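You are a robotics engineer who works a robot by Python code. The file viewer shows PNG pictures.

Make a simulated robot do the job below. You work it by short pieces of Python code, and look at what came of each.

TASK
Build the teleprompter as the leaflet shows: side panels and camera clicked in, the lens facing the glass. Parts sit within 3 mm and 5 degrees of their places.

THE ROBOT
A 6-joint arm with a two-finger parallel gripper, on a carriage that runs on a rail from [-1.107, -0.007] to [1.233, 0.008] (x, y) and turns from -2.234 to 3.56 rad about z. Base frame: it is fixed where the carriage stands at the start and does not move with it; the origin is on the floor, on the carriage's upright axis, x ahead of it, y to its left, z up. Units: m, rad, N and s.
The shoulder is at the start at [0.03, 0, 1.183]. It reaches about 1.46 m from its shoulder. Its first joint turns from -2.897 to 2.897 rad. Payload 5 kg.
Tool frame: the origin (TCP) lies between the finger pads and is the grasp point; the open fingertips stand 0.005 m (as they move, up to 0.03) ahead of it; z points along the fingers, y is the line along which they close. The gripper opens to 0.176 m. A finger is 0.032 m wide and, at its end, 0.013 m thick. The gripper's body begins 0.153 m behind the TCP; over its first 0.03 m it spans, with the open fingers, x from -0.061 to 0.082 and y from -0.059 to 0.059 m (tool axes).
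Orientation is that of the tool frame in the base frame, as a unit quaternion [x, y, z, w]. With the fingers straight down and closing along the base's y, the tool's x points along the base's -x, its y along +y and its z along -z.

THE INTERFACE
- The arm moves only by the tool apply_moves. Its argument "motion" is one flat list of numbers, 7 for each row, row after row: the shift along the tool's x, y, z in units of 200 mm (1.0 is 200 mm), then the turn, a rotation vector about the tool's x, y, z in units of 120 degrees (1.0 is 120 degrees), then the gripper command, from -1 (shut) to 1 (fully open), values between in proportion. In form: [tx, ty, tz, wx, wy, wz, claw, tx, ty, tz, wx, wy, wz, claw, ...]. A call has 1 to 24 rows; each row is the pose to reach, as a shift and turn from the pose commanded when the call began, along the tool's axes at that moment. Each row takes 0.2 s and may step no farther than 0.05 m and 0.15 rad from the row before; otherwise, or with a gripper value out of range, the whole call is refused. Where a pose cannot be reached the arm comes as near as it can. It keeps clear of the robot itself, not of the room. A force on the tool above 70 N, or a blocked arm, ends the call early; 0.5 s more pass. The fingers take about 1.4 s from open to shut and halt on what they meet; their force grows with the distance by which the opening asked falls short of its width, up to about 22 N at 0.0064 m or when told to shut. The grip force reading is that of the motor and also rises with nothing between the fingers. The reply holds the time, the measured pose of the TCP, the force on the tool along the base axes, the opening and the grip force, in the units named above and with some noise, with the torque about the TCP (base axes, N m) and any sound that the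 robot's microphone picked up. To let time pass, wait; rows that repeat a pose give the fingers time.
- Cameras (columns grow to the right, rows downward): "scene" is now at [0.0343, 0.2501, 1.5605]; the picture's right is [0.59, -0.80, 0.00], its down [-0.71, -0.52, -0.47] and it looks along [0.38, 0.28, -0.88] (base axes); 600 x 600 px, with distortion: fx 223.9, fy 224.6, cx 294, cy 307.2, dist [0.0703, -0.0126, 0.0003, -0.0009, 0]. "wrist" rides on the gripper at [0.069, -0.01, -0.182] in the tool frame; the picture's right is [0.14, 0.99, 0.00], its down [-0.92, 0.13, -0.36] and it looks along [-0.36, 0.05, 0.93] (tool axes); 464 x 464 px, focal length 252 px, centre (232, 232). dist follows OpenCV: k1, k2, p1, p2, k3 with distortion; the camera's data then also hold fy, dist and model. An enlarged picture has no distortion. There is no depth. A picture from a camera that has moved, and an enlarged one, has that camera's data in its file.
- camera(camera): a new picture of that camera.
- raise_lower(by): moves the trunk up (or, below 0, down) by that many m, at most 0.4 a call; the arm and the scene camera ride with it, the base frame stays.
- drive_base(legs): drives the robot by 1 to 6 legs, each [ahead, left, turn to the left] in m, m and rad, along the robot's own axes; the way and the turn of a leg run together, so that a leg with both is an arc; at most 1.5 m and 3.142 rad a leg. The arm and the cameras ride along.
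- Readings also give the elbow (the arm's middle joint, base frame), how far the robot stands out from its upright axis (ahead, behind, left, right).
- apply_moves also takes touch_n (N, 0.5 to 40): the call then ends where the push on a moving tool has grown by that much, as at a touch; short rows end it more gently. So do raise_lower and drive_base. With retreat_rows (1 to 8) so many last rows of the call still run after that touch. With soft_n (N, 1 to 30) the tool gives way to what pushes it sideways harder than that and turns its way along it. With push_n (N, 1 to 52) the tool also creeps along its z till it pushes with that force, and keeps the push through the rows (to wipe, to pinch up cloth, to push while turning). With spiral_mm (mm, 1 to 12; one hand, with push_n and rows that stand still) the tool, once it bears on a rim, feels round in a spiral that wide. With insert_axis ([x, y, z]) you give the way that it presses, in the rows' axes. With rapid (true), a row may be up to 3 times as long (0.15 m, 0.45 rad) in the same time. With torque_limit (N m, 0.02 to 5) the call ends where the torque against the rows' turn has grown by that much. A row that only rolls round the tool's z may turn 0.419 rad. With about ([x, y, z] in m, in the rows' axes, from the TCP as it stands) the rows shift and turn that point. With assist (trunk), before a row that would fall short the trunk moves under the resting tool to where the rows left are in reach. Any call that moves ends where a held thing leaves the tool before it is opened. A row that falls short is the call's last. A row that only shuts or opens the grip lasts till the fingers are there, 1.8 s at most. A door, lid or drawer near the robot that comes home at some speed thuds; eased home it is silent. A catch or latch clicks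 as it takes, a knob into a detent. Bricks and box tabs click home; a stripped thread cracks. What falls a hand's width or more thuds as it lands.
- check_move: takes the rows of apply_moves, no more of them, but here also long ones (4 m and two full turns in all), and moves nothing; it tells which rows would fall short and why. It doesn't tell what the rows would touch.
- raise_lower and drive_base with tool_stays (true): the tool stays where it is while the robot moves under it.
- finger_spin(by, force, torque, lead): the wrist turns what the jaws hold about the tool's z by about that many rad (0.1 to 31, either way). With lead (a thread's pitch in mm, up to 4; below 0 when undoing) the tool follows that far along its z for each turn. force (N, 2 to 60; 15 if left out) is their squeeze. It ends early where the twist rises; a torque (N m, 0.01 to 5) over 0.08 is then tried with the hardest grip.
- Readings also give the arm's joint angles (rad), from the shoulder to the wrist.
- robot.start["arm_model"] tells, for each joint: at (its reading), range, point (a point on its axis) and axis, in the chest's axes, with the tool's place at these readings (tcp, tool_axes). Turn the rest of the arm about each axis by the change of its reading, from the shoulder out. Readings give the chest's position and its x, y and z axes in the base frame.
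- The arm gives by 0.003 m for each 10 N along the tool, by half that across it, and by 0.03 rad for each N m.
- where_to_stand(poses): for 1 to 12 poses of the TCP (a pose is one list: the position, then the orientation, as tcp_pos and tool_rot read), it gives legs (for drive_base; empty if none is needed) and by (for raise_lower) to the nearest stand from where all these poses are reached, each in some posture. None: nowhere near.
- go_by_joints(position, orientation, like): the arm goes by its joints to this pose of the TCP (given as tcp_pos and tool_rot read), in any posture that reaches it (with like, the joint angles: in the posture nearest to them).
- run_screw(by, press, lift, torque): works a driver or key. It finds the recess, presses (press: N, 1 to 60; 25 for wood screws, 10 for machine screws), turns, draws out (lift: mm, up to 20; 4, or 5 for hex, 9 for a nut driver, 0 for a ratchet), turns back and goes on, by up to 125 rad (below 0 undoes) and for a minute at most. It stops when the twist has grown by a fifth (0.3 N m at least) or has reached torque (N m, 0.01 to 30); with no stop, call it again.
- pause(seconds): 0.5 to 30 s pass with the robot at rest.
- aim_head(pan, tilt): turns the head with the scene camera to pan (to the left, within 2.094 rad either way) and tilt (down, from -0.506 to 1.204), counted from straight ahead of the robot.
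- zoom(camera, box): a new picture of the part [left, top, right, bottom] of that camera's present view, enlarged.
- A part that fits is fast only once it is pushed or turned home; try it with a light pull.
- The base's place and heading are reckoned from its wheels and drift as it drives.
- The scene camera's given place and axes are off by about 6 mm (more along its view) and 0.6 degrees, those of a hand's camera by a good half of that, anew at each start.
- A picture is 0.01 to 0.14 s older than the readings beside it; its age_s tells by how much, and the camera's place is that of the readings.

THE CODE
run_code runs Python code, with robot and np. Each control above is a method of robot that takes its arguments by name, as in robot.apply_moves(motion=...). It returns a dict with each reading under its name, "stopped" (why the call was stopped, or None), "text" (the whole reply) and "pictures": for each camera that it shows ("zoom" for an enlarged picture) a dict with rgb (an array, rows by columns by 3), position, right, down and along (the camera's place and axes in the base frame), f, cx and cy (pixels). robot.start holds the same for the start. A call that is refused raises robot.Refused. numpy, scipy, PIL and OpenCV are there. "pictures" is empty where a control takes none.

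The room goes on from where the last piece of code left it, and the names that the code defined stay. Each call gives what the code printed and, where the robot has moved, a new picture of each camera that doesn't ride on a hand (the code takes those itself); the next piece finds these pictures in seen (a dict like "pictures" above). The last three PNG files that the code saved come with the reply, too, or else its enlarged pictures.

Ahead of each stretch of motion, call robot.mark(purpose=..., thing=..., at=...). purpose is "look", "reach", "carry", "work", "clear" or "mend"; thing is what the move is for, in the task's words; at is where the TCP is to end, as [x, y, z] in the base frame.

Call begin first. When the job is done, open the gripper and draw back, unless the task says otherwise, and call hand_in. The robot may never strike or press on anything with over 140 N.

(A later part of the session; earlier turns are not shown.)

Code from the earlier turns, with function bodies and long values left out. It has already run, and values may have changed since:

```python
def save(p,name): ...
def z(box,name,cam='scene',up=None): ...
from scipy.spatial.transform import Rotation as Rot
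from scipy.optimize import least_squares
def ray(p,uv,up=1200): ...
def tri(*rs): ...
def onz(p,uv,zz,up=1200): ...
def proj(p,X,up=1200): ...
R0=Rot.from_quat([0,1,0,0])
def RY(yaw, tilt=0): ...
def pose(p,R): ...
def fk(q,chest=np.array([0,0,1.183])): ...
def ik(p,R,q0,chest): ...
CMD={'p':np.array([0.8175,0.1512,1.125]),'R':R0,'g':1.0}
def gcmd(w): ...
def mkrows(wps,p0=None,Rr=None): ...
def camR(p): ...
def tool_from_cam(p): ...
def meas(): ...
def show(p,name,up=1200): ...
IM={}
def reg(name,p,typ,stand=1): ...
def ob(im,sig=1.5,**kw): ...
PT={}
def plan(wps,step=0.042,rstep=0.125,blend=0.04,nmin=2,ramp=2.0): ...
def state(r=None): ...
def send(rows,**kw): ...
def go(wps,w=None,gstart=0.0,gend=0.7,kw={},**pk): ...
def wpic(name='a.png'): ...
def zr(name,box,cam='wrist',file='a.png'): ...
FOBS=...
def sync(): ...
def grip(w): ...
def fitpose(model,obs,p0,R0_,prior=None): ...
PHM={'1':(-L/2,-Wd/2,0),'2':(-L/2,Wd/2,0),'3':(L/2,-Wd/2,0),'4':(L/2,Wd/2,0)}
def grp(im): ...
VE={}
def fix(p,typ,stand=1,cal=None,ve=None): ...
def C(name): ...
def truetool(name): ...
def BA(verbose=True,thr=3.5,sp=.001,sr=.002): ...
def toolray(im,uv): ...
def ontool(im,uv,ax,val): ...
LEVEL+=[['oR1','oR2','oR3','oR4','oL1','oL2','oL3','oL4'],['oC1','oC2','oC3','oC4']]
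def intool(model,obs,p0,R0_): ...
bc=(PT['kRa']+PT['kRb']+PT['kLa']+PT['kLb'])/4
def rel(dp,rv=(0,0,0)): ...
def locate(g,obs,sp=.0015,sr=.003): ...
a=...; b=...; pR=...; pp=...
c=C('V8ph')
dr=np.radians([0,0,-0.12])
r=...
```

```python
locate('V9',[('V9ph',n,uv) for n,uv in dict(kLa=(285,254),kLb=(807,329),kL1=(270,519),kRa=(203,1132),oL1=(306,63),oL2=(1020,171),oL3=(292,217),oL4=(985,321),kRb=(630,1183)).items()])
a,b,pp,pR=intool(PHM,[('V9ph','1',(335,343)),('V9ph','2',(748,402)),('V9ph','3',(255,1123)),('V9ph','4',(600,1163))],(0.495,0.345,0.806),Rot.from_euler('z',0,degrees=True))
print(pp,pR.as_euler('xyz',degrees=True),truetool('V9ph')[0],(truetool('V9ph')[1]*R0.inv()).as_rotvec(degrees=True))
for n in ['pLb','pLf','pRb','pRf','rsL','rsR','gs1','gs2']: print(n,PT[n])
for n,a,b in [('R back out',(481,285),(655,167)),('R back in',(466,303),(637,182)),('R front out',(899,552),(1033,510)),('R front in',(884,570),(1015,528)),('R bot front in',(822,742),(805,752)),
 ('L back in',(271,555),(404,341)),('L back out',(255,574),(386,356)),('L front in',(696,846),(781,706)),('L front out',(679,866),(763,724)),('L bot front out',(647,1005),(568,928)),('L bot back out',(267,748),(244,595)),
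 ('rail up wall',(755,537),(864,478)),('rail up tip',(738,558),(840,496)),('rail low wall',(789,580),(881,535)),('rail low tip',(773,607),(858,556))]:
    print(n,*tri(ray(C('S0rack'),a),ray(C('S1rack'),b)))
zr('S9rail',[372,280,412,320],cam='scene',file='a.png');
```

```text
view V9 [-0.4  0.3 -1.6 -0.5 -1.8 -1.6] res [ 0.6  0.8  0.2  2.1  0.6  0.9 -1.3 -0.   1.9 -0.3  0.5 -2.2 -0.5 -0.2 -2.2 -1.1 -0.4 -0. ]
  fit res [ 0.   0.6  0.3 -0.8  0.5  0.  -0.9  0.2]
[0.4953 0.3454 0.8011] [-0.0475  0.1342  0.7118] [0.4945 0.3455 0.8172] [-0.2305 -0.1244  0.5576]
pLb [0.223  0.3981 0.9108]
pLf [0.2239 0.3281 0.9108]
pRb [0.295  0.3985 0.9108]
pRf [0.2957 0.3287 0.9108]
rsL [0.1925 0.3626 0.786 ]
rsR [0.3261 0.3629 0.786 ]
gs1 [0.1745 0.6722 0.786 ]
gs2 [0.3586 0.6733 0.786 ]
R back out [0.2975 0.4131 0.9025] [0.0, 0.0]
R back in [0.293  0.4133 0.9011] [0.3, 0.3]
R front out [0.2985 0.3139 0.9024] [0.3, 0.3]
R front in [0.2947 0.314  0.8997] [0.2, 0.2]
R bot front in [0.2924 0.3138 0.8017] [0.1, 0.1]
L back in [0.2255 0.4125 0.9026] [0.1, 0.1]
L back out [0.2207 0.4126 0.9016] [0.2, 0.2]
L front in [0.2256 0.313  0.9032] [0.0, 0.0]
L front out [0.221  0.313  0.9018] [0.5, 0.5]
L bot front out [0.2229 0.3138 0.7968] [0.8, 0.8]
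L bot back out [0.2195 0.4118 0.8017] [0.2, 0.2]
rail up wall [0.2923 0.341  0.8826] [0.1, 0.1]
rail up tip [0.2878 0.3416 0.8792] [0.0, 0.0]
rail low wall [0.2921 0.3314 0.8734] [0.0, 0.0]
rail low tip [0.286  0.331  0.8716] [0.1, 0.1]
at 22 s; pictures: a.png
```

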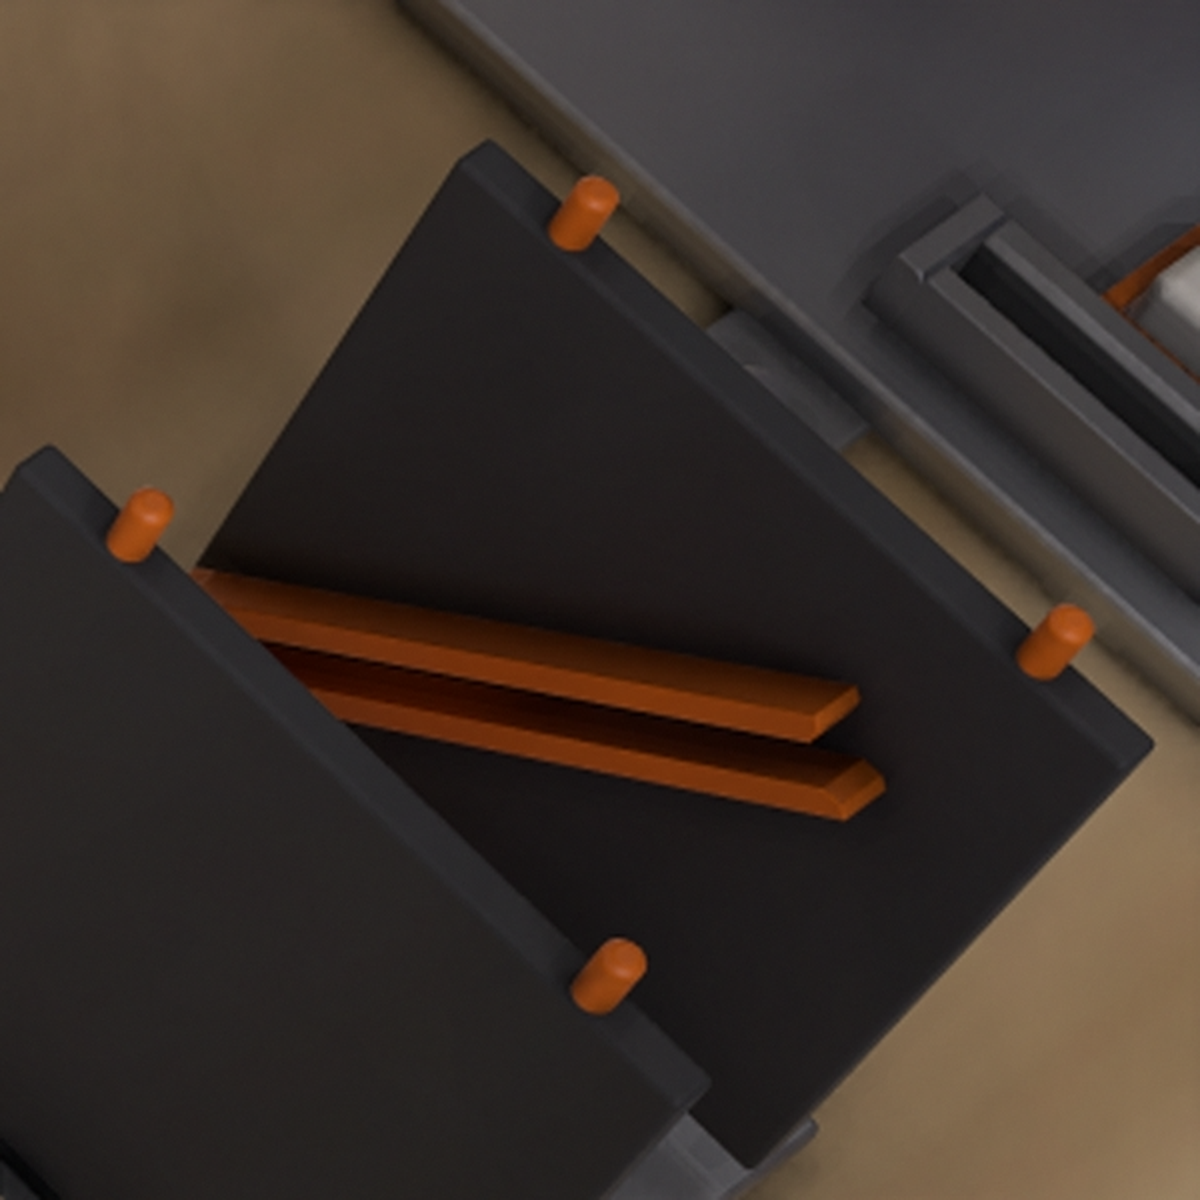

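```python
CMD['p']=np.array([0.4948,0.3453,0.8174]);CMD['R']=RY(0.55)
robot.mark(purpose='clear',thing='phone',at=[0.4948,0.3453,0.86])
r=grip(0.068)
robot.mark(purpose='reach',thing='right side panel',at=[0.2954,0.3636,0.9065])
r=go([((0.4948,0.3453,0.87),RY(0.55)),((0.42,0.352,0.965),RY(35)),((0.2954,0.3636,0.968),RY(86)),((0.2954,0.3636,0.945),RY(90.55))],w=0.03,gstart=0.3,gend=0.8,blend=0.04)
print(r['tcp_pos'])
wpic()
zr('V10a',[130,110,350,330],file='b.png');zr('V10b',[0,60,220,280],file='c.png')
for im in ['V10a','V10b']:
    for n in PT:
        uv=proj(C(im),PT[n])
        if 0<uv[0]<1200 and 0<uv[1]<1200: print(im,n,uv.round(1))
```

```text
stopped: None | t 23.1 F [0.4, -0.2, -0.3] T [-0.03, -0.02, 0.0] w 0.0685 gf 0.2 q [-0.154, 0.855, 0.0, 1.925, -0.005, 0.363, 0.476]
   ['mean force: [-0.01, 0.13, 0.12]', "joints allow a turn about the tool's z of: [2.443, -3.491]"]
  tcp [0.4945 0.3443 0.8167] err mm [-0.33 -0.95 -0.65] rot err mrad [-3.4 -0.2 -1.6]
stopped: None | t 26.7 F [-0.3, -0.5, 1.2] T [0.04, 0.0, -0.01] w 0.0297 gf 0.0 q [-0.347, 0.557, 0.0, 2.267, -0.017, 0.319, -0.887]
   ["joints allow a turn about the tool's z of: [3.84, -2.094]"]
  tcp [0.2949 0.3628 0.945 ] err mm [-0.48 -0.79  0.03] rot err mrad [-4.7 -1.9 -3.7]
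[0.2953, 0.3636, 0.9451]
V10a bBL [121.1 844.9]
V10a bFL [137.8  77. ]
V10a cs1 [ 509.7 1039.3]
V10a cs2 [ 266.  1012.1]
V10a pLb [951.1 834.2]
V10a pLf [1053.2  444.9]
V10a pRb [547.  784.5]
V10a pRf [604.7 383.8]
V10a rsL [970.9 493.7]
V10a rsR [446.5 420.5]
V10a sL [182.5 505. ]
V10a kLa [  2.3 138.6]
V10a kLb [  5.  420.2]
V10a oL1 [ 84.1 157.7]
V10a oL2 [ 81.4 513.5]
V10a oL3 [ 10.2 146.3]
V10a oL4 [ 12.3 504.4]
V10b bBL [ 830.3 1117.8]
V10b bFL [846.9 349.8]
V10b bFR [ 17.2 230.2]
V10b kL1 [567.6 397. ]
V10b kL2 [579.4 671. ]
V10b kR1 [296.3 357.6]
V10b kR2 [326.  636.4]
V10b rsR [1155.7  693.4]
V10b sL [891.7 777.9]
V10b sR [ 47.9 668.5]
V10b kLa [711.5 411.4]
V10b kLb [714.1 693. ]
V10b kRa [145.9 330.3]
V10b kRb [188.7 624.2]
V10b oC1 [489.2 976.9]
V10b oC2 [ 497.5 1085.2]
V10b oC3 [315.5 955.5]
V10b oC4 [ 327.6 1065.5]
V10b oL1 [793.2 430.6]
V10b oL2 [790.5 786.3]
V10b oL3 [719.3 419.1]
V10b oL4 [721.4 777.3]
V10b oR1 [109.7 391.2]
V10b oR2 [150.4 654.6]
V10b oR3 [ 32.9 379.7]
V10b oR4 [ 79.  646.2]
at 27 s; pictures: scene, a.png, b.png, c.png
```

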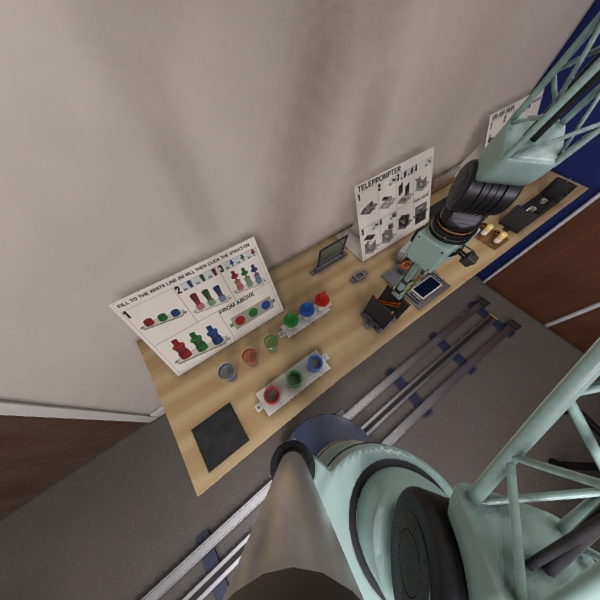

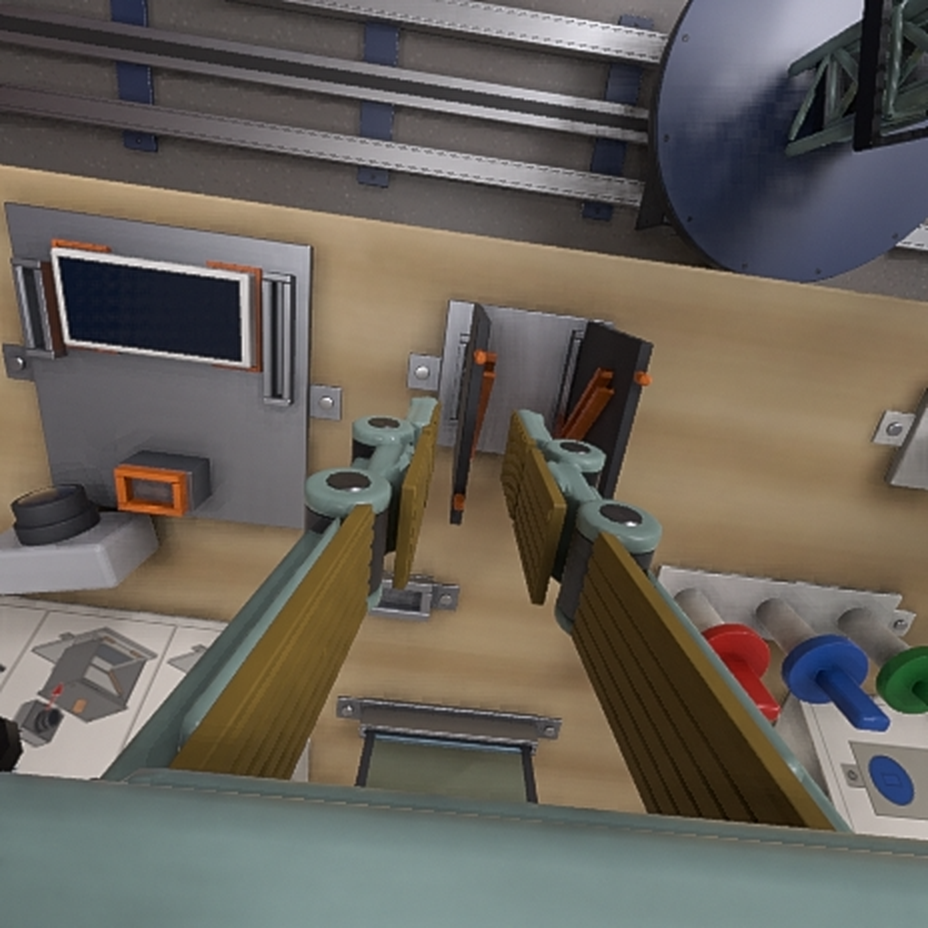

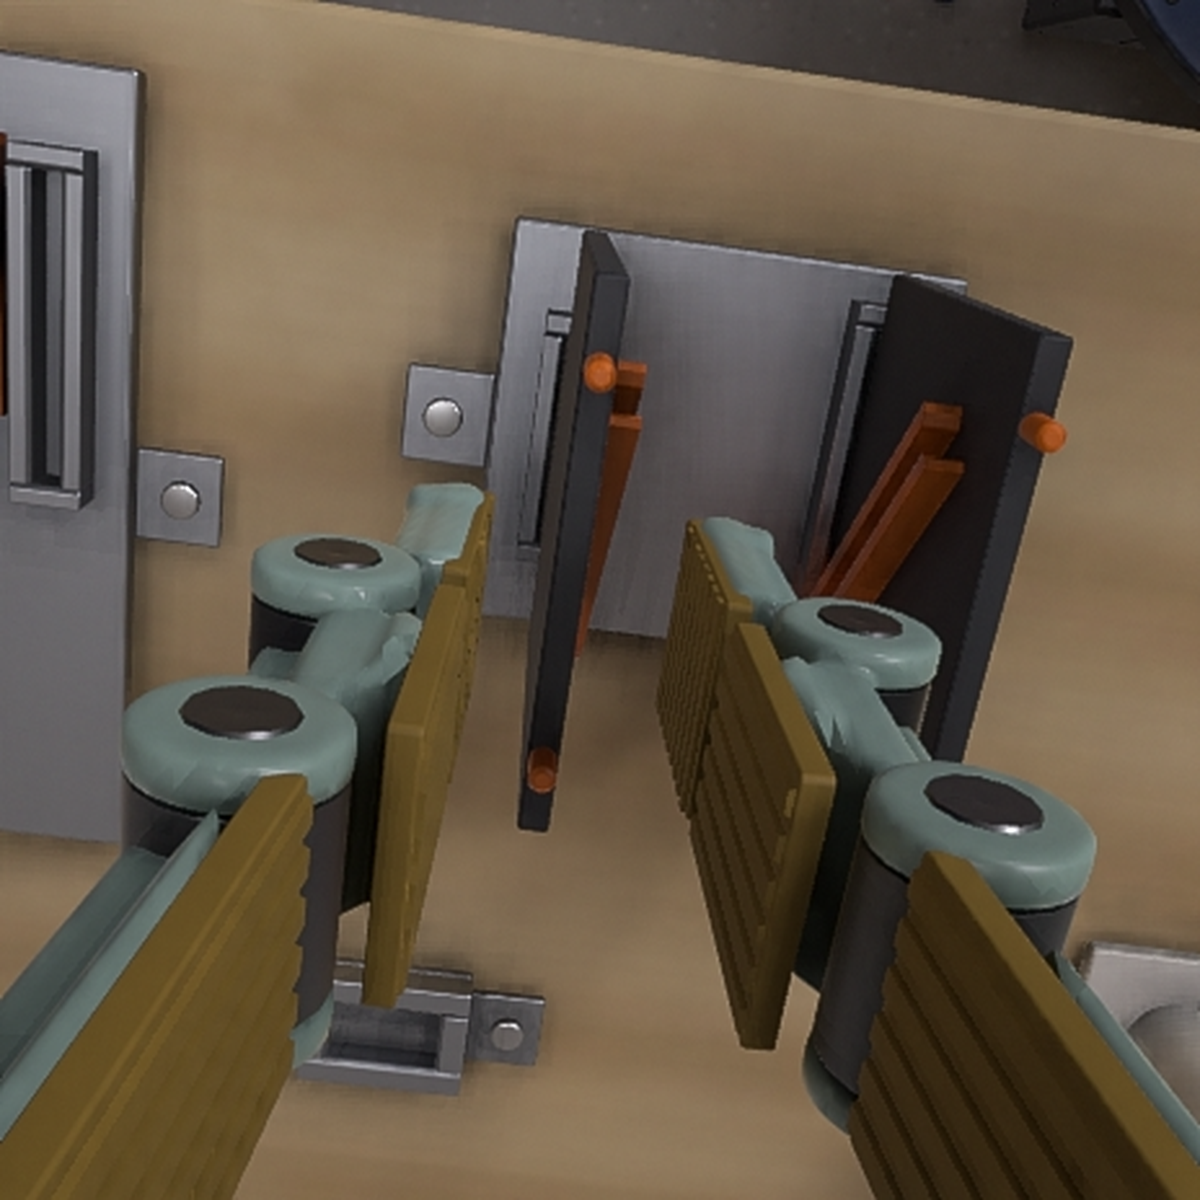

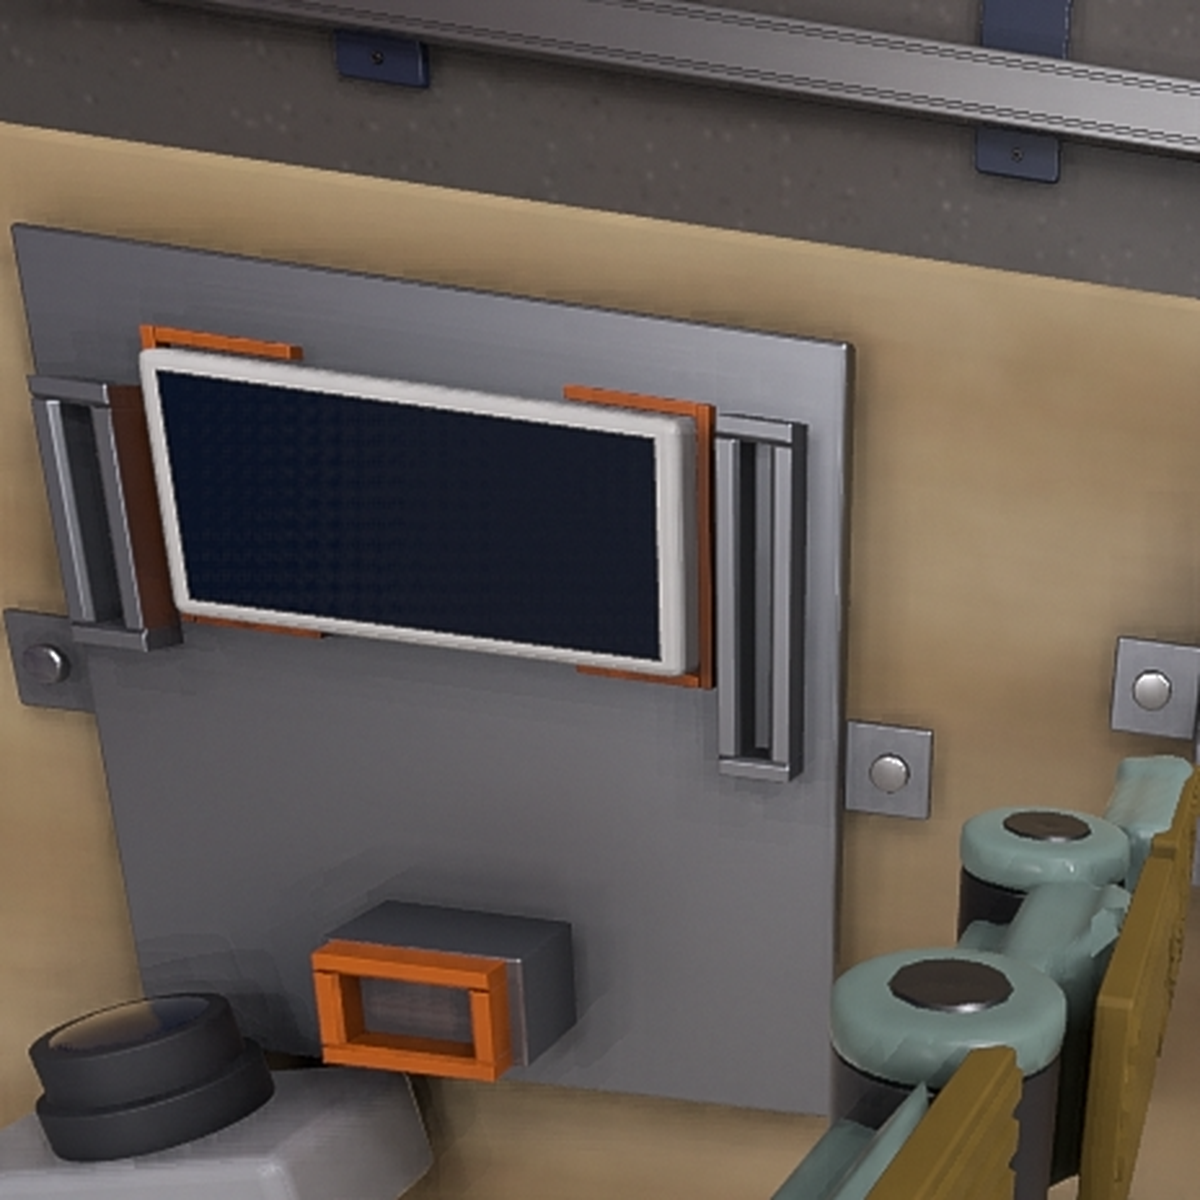

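```python
zr('V10g',[160,280,290,410],file='a.png');zr('V10r',[210,140,335,265],file='b.png')
for im in ['V10g','V10r']:
    for n in PT:
        uv=proj(C(im),PT[n])
        if 0<uv[0]<1200 and 0<uv[1]<1200: print(im,n,uv.round(1))
```

```text
V10g cs1 [585.9 189.8]
V10g cs2 [173.4 143.7]
V10g gs1 [1065.7  799.4]
V10g gs2 [130.6 702.8]
V10r pLb [ 906.3 1180.3]
V10r pLf [1085.8  495. ]
V10r pRb [ 195.  1092.7]
V10r pRf [296.5 387.6]
V10r rsL [941.1 580.9]
V10r rsR [ 18.1 452.1]
at 27 s; pictures: a.png, b.png
```

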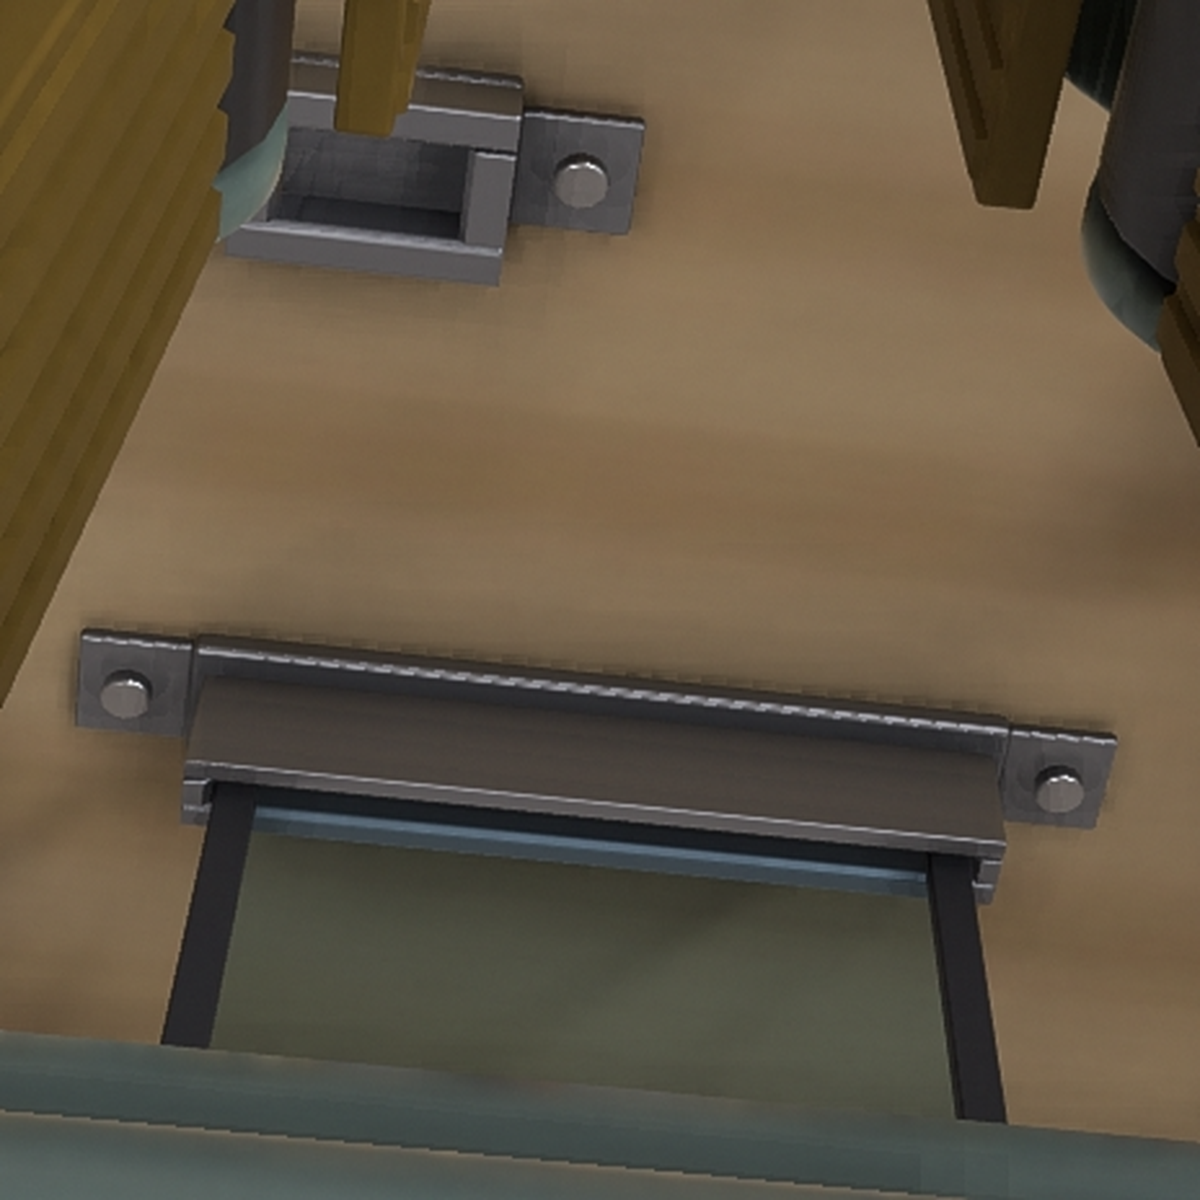

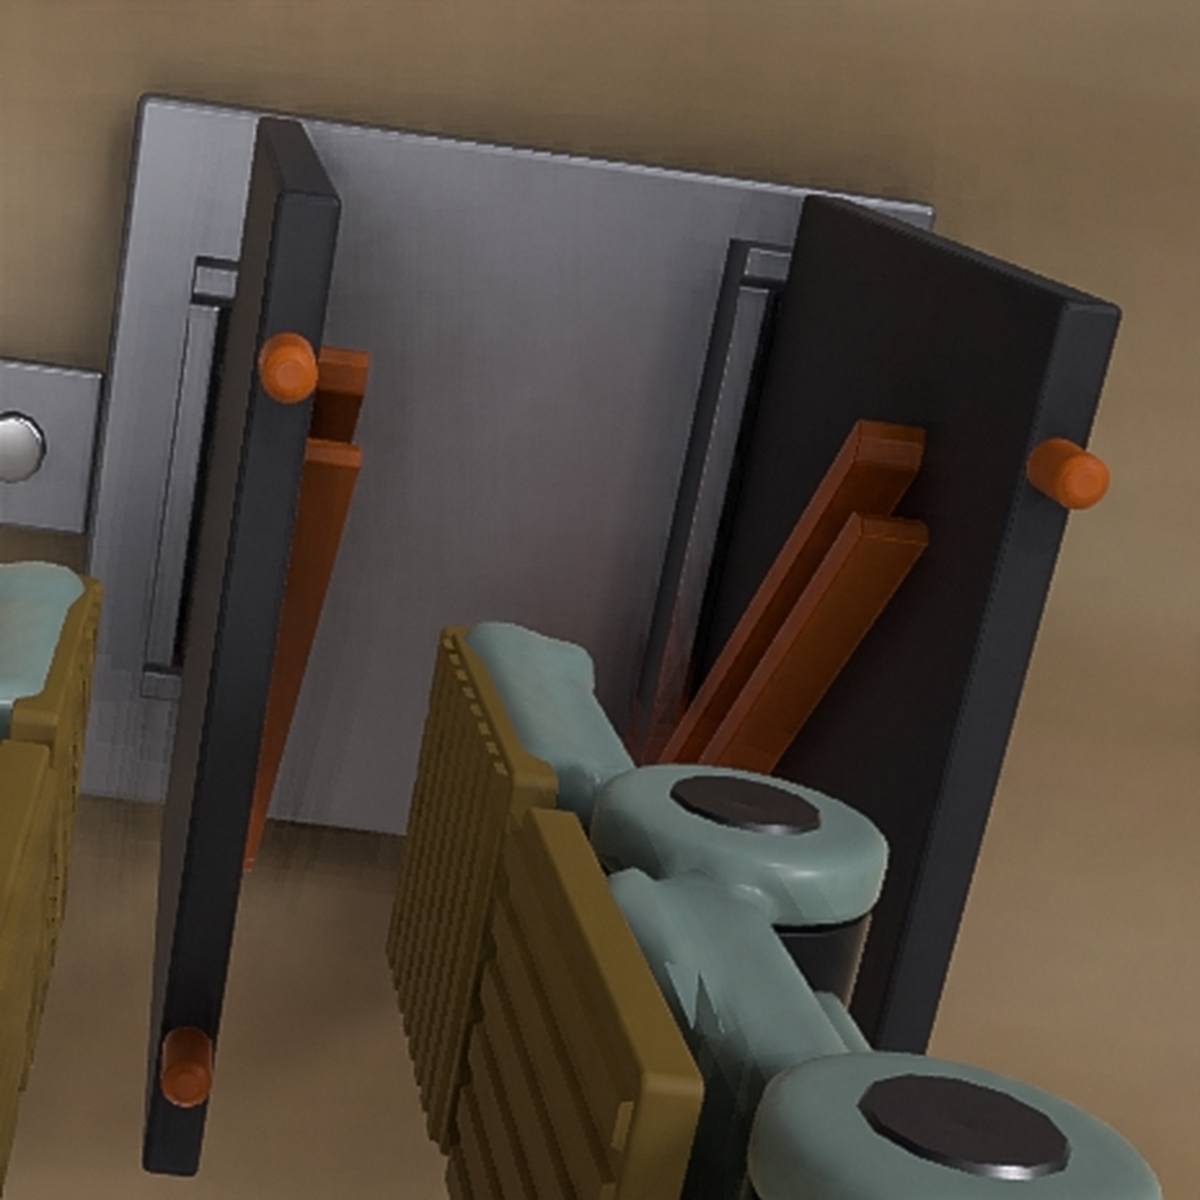

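```python
ob('V10a',bFL=(139,71),cs1=(507,1034),rsR=(443,416),sL=(181,500),oL1=(83,150),oL2=(80,508))
ob('V10b',bFR=(13,225),bFL=(846,344),sL=(889,773),sR=(43,663),rsR=(1152,689),kLa=(713,405),kLb=(714,688),kRa=(141,324),oL1=(792,423),oL2=(789,781),oL3=(717,413),oL4=(720,773),oR3=(29,375),oR1=(108,384),oR2=(148,650),oR4=(74,642),oC3=(313,952),oC4=(324,1061),oC2=(496,1082),kL1=(565,392),kR1=(298,352),sig=2)
ob('V10g',cs1=(582,183),gs1=(1059,791),gs2=(125,697))
ob('V10r',pRf=(292,375),pRb=(186,1080),pLf=(1083,481),Rfo=(279,192),Rfi=(341,198),Rbo=(142,1169),Rbi=(196,1176),Lfi=(1063,301),Lfo=(1122,308),Rbot=(300,120),sig=2)
ob('S0rack',Rbo=(481,285),Rbi=(466,303),Rfo=(899,552),Rfi=(884,570),Rbot=(822,742),Lfi=(696,846),Lfo=(679,866),Lbi=(271,555),Lbo=(255,574),sig=2)
ob('S1rack',Rbo=(655,167),Rbi=(637,182),Rfo=(1033,510),Rfi=(1015,528),Rbot=(805,752),Lfi=(781,706),Lfo=(763,724),Lbi=(404,341),Lbo=(386,356),sig=2)
LEVEL+=[['Rbo','Rbi','Rfo','Rfi','Lfi','Lfo','Lbi','Lbo']]
FOBS+=[('V10r',(1,-1,0),(100,583),.0297),('V10r',(1,1,0),(445,629),.0297),('V10r',(-1,1,0),(387,950),.0297)]
BA('o|p[LR]|R|L|s|gs',thr=5)
print(truetool('V10a'))
```

```text
rms 0.6615229861956097 {'w': array([-2.47, -1.46,  1.47, -0.61, -0.48,  2.9 ]), 's': array([-0.36,  9.5 , -3.37,  3.88,  8.16,  3.44]), 'odo': array([-0.06,  0.77, -0.21]), 'f': array([ 15.67,   0.76,   4.08, -38.1 ])} {0.0801: np.float64(0.023569130794087092), 0.0297: np.float64(0.023723129926385984)}
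sd [0.31 0.45 1.14 1.29 1.37 1.15 1.69 1.59 2.11 1.82 1.85 1.95 1.13 1.12 1.41 0.13 0.3  0.97 1.04 1.18 0.73]
S0 [-0.2 -0.2  0.3 -1.1 -0.1 -0.3]
S1 [-0.1 -0.1 -0.4  1.   0.  -0.1]
V1 [ 1.5  0.2  0.7 -0.9 -0.9  0.6]
V10 [0.1 0.4 0.3 0.8 1.1 0.9]
V2 [ 0.4  0.9 -0.1  1.  -0.5 -1.1]
V3 [-0.7 -0.4  0.1 -0.1  0.2  0.2]
V4 [-1.  -0.6 -0.4  0.3  0.4 -0.4]
V7 [-0.  -0.6  0.2  0.5 -1.4  0.4]
W [ 0.1  0.3 -0.6 -0.6 -0.6 -0.9]
  res ('S0base', 'oR1', array([3.0915, 4.4732]))
  res ('S0base', 'oR4', array([-5.9544, -1.9723]))
  res ('S0base', 'oL1', array([6.42  , 1.6108]))
  res ('S0base', 'oC1', array([3.9357, 5.409 ]))
  res ('S1base', 'oR2', array([ 0.6855, -7.0225]))
  res ('S1base', 'oC1', array([ 8.241 , -0.3565]))
Lbi [0.2263 0.4127 0.9006] [0.9 0.8 1.4]
Lbo [0.2211 0.4125 0.9006] [0.9 0.8 1.4]
Lfi [0.2269 0.3132 0.9006] [0.8 0.7 1.4]
Lfo [0.2215 0.313  0.9006] [0.8 0.7 1.4]
Rbi [0.2929 0.4133 0.9007] [0.7 0.7 1.4]
Rbo [0.2985 0.4134 0.9006] [0.7 0.7 1.4]
Rbot [0.294  0.3135 0.7985] [0.7 0.6 1.7]
Rfi [0.2938 0.3137 0.9006] [0.7 0.6 1.4]
Rfo [0.2994 0.3139 0.9006] [0.7 0.6 1.4]
gs1 [0.1751 0.6723 0.7849] [1.  1.2 1.5]
gs2 [0.3593 0.6736 0.785 ] [0.8 1.1 1.5]
oC1 [0.4739 0.4449 0.8236] [0.5 0.6 1.5]
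oC2 [0.4736 0.474  0.8237] [0.6 0.6 1.4]
oC3 [0.5143 0.4452 0.8238] [0.6 0.6 1.5]
oC4 [0.5143 0.4743 0.8238] [0.6 0.6 1.5]
oL1 [0.4123 0.3129 0.7995] [0.6 0.5 1.5]
oL2 [0.4113 0.3952 0.7994] [0.6 0.5 1.5]
oL3 [0.4286 0.3129 0.7994] [0.5 0.5 1.5]
oL4 [0.428  0.3953 0.7994] [0.6 0.5 1.5]
oR1 [0.5619 0.3262 0.7995] [0.5 0.5 1.5]
oR2 [0.5616 0.3845 0.7993] [0.5 0.5 1.5]
oR3 [0.5784 0.3262 0.7994] [0.6 0.5 1.5]
oR4 [0.5779 0.3849 0.7994] [0.6 0.5 1.5]
pLb [0.2235 0.3981 0.9094] [0.8 0.7 1.4]
pLf [0.2242 0.3278 0.9095] [0.8 0.7 1.4]
pRb [0.2958 0.3986 0.9093] [0.7 0.6 1.4]
pRf [0.2963 0.3286 0.9094] [0.7 0.6 1.4]
sL [0.3905 0.3938 0.785 ] [0.6 0.6 1.5]
sR [0.5985 0.3956 0.7849] [0.6 0.5 1.5]
(array([0.295 , 0.3632, 0.9453]), Rotation.from_matrix(array([[ 0.0068, -1.    ,  0.0008],
                            [-1.    , -0.0068, -0.0039],
                            [ 0.0039, -0.0007, -1.    ]])))
at 27 s; pictures: none, as the robot has not moved
```

```python
r=go([((0.2963,0.3638,0.9065),RY(90.6,0.1))],w=0.018,step=0.02,gend=0.9)
r=grip(0)
zr('V11r',[170,130,320,280],file='b.png');zr('S11',[355,265,425,335],cam='scene',file='c.png');
```

```text
stopped: None | t 28.2 F [0.5, -0.1, 0.3] T [0.0, 0.04, 0.01] w 0.0175 gf 0.1 q [-0.344, 0.621, 0.0, 2.278, -0.01, 0.243, -0.895]
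   ["joints allow a turn about the tool's z of: [3.84, -2.094]"]
  tcp [0.2957 0.3628 0.9058] err mm [-0.63 -1.04 -0.75] rot err mrad [-1.7 -1.6 -4.3]
stopped: None | t 28.7 F [0.3, -0.3, 0.6] T [0.0, 0.01, -0.02] w 0.0056 gf 21.1 q [-0.346, 0.621, 0.0, 2.279, -0.01, 0.241, -0.894]
   ['mean force: [-0.09, -0.18, -0.02]', "joints allow a turn about the tool's z of: [3.84, -2.094]"]
  tcp [0.2957 0.3629 0.9047] err mm [-0.59 -0.87 -1.83] rot err mrad [-1.4 -2.8 -4.8]
at 29 s; pictures: scene, b.png, c.png
```

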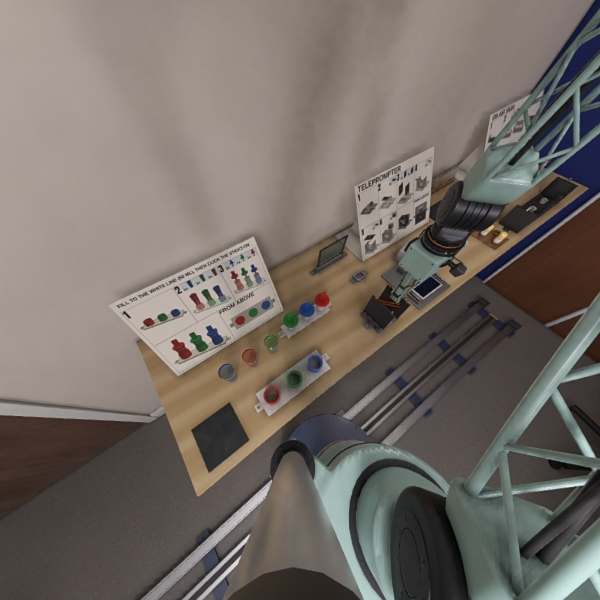

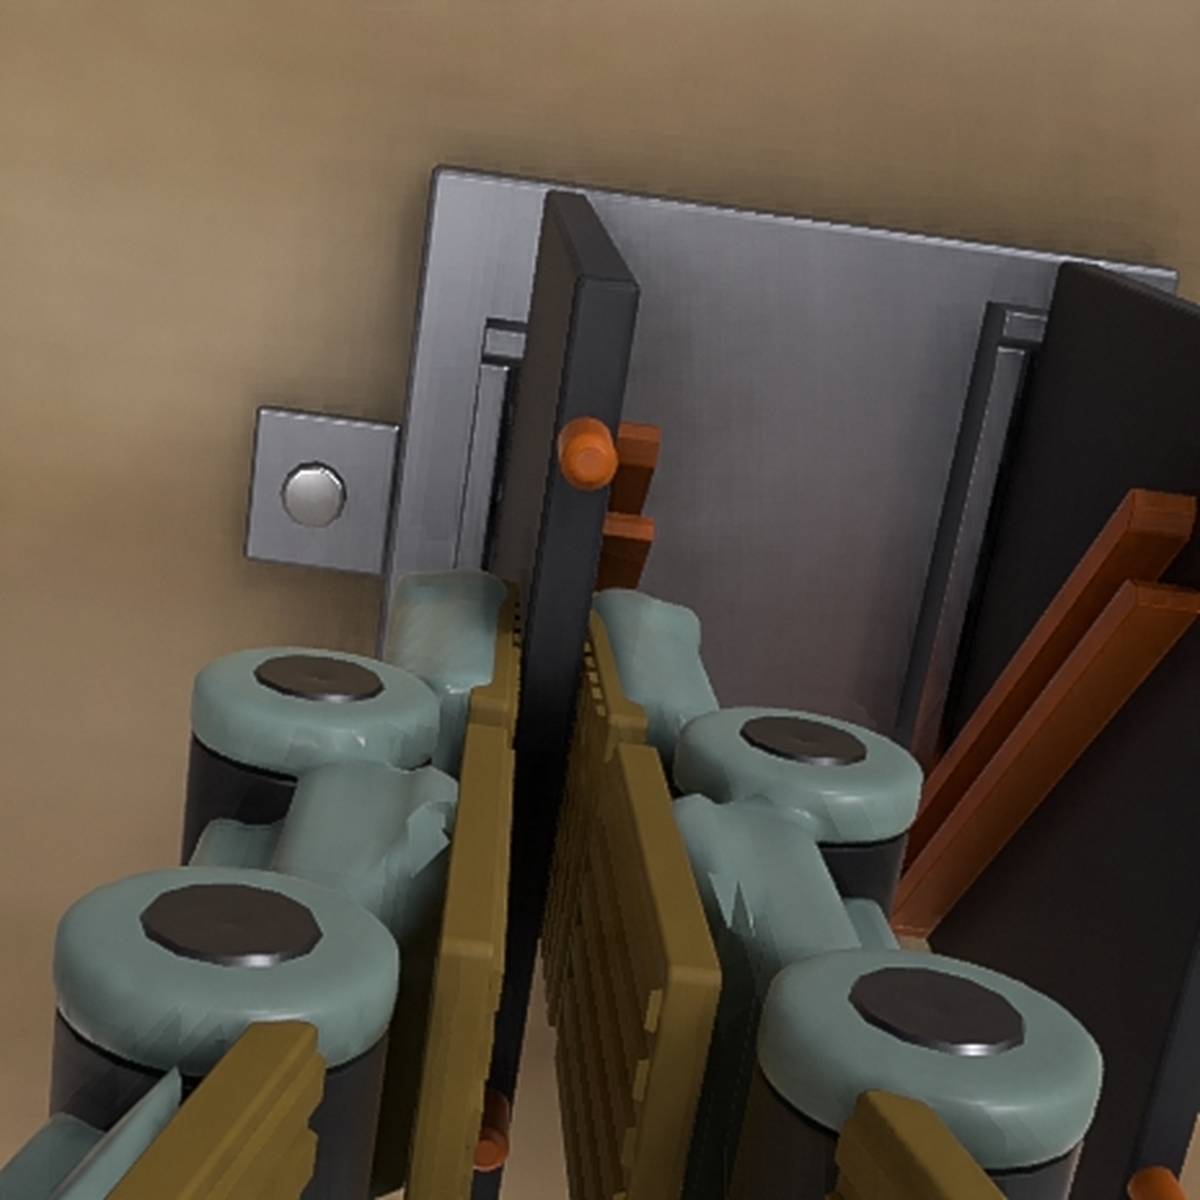

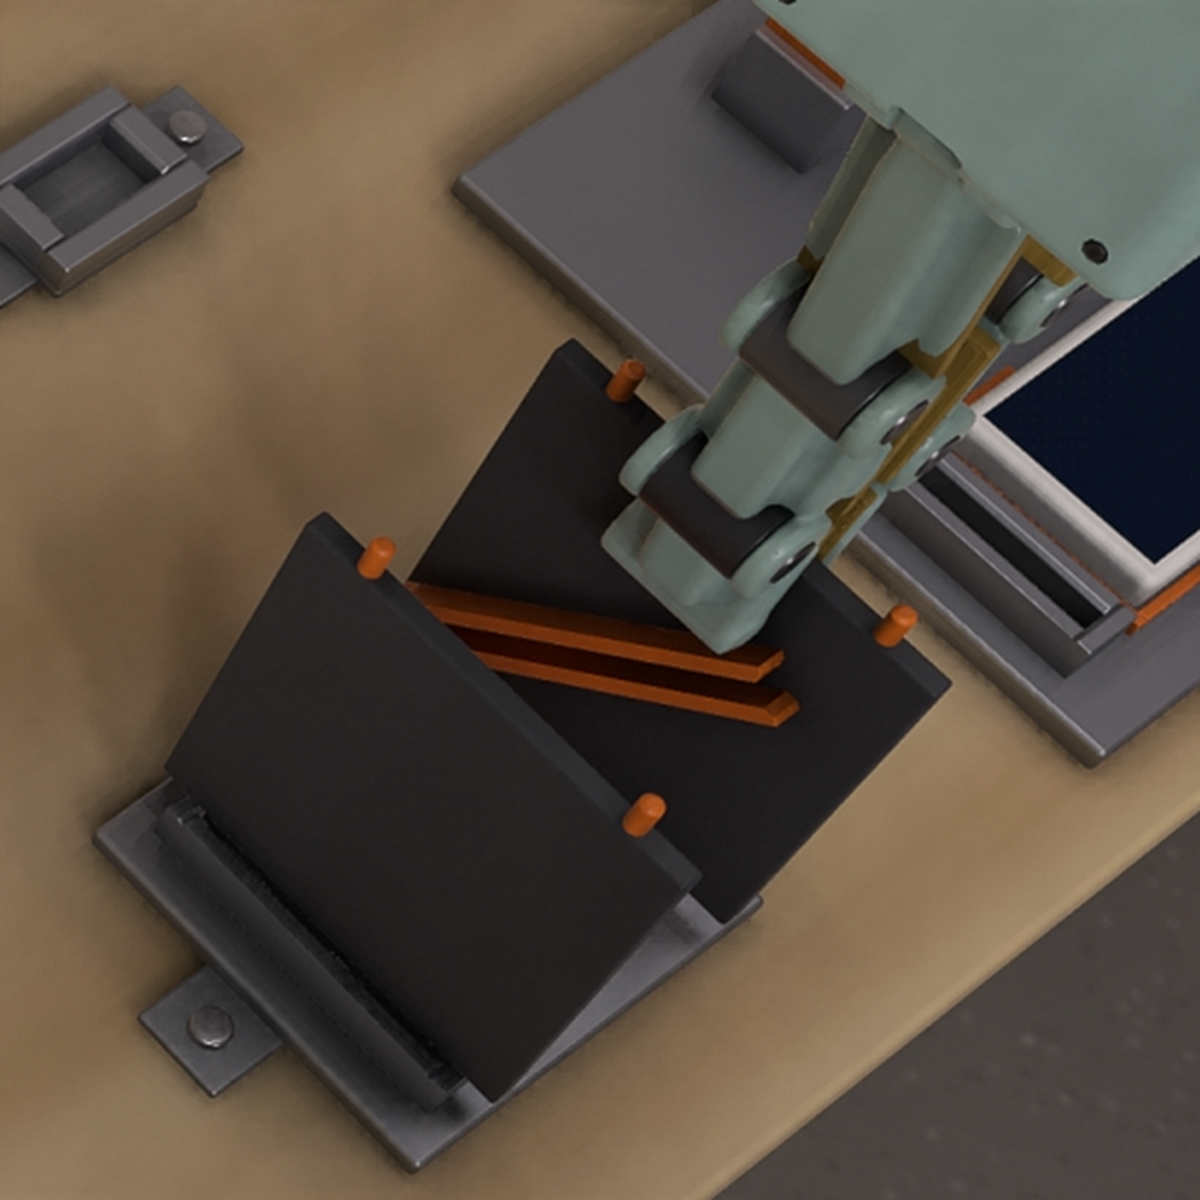

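```python
sRc=np.mean([PT['oR%d'%i] for i in (1,2,3,4)],0);sLc=np.mean([PT['oL%d'%i] for i in (1,2,3,4)],0);print(sRc,sLc)
robot.mark(purpose='carry',thing='right side panel',at=[float(sRc[0]),float(sRc[1]),0.908])
x,y=CMD['p'][:2]
r=go([((x,y,0.958),CMD['R']),((sRc[0],sRc[1],0.958),CMD['R']),((sRc[0],sRc[1],0.928),CMD['R'])],step=0.032,blend=0.025,ramp=3)
print(r['tcp_pos'])
wpic()
zr('V12r',[170,130,320,280],file='b.png');zr('S12',[400,240,470,310],cam='scene',file='c.png');
for im in ['V12r']:
    for n in PT:
        uv=proj(C(im),PT[n])
        if 0<uv[0]<1200 and 0<uv[1]<1200: print(im,n,uv.round(1))
```

```text
[0.57   0.3555 0.7994] [0.4201 0.3541 0.7994]
stopped: None | t 32.0 F [-0.4, 0.2, -0.5] T [-0.03, 0.0, 0.01] w 0.0056 gf 20.6 q [-0.122, 0.775, 0.0, 1.738, -0.005, 0.627, -1.124]
   ["joints allow a turn about the tool's z of: [4.014, -1.745]"]
  tcp [0.5706 0.3528 0.9275] err mm [ 0.67 -2.63 -0.5 ] rot err mrad [-2.4 -2.7 -4.2]
[0.5706, 0.3552, 0.9282]
V12r bFR [469.2 117.7]
V12r kL2 [1130.9  732.8]
V12r kR1 [850.  299.2]
V12r kR2 [774.4 684.8]
V12r sR [319.2 722.2]
V12r kRa [641.5 261.3]
V12r kRb [578.7 667.8]
V12r oC1 [1025.9 1185.7]
V12r oC3 [ 782.3 1156.5]
V12r oR1 [602.9 353.4]
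V12r oR2 [546.5 717. ]
V12r oR3 [494.6 337.5]
V12r oR4 [445.9 705.4]
at 32 s; pictures: scene, a.png, b.png, c.png
```

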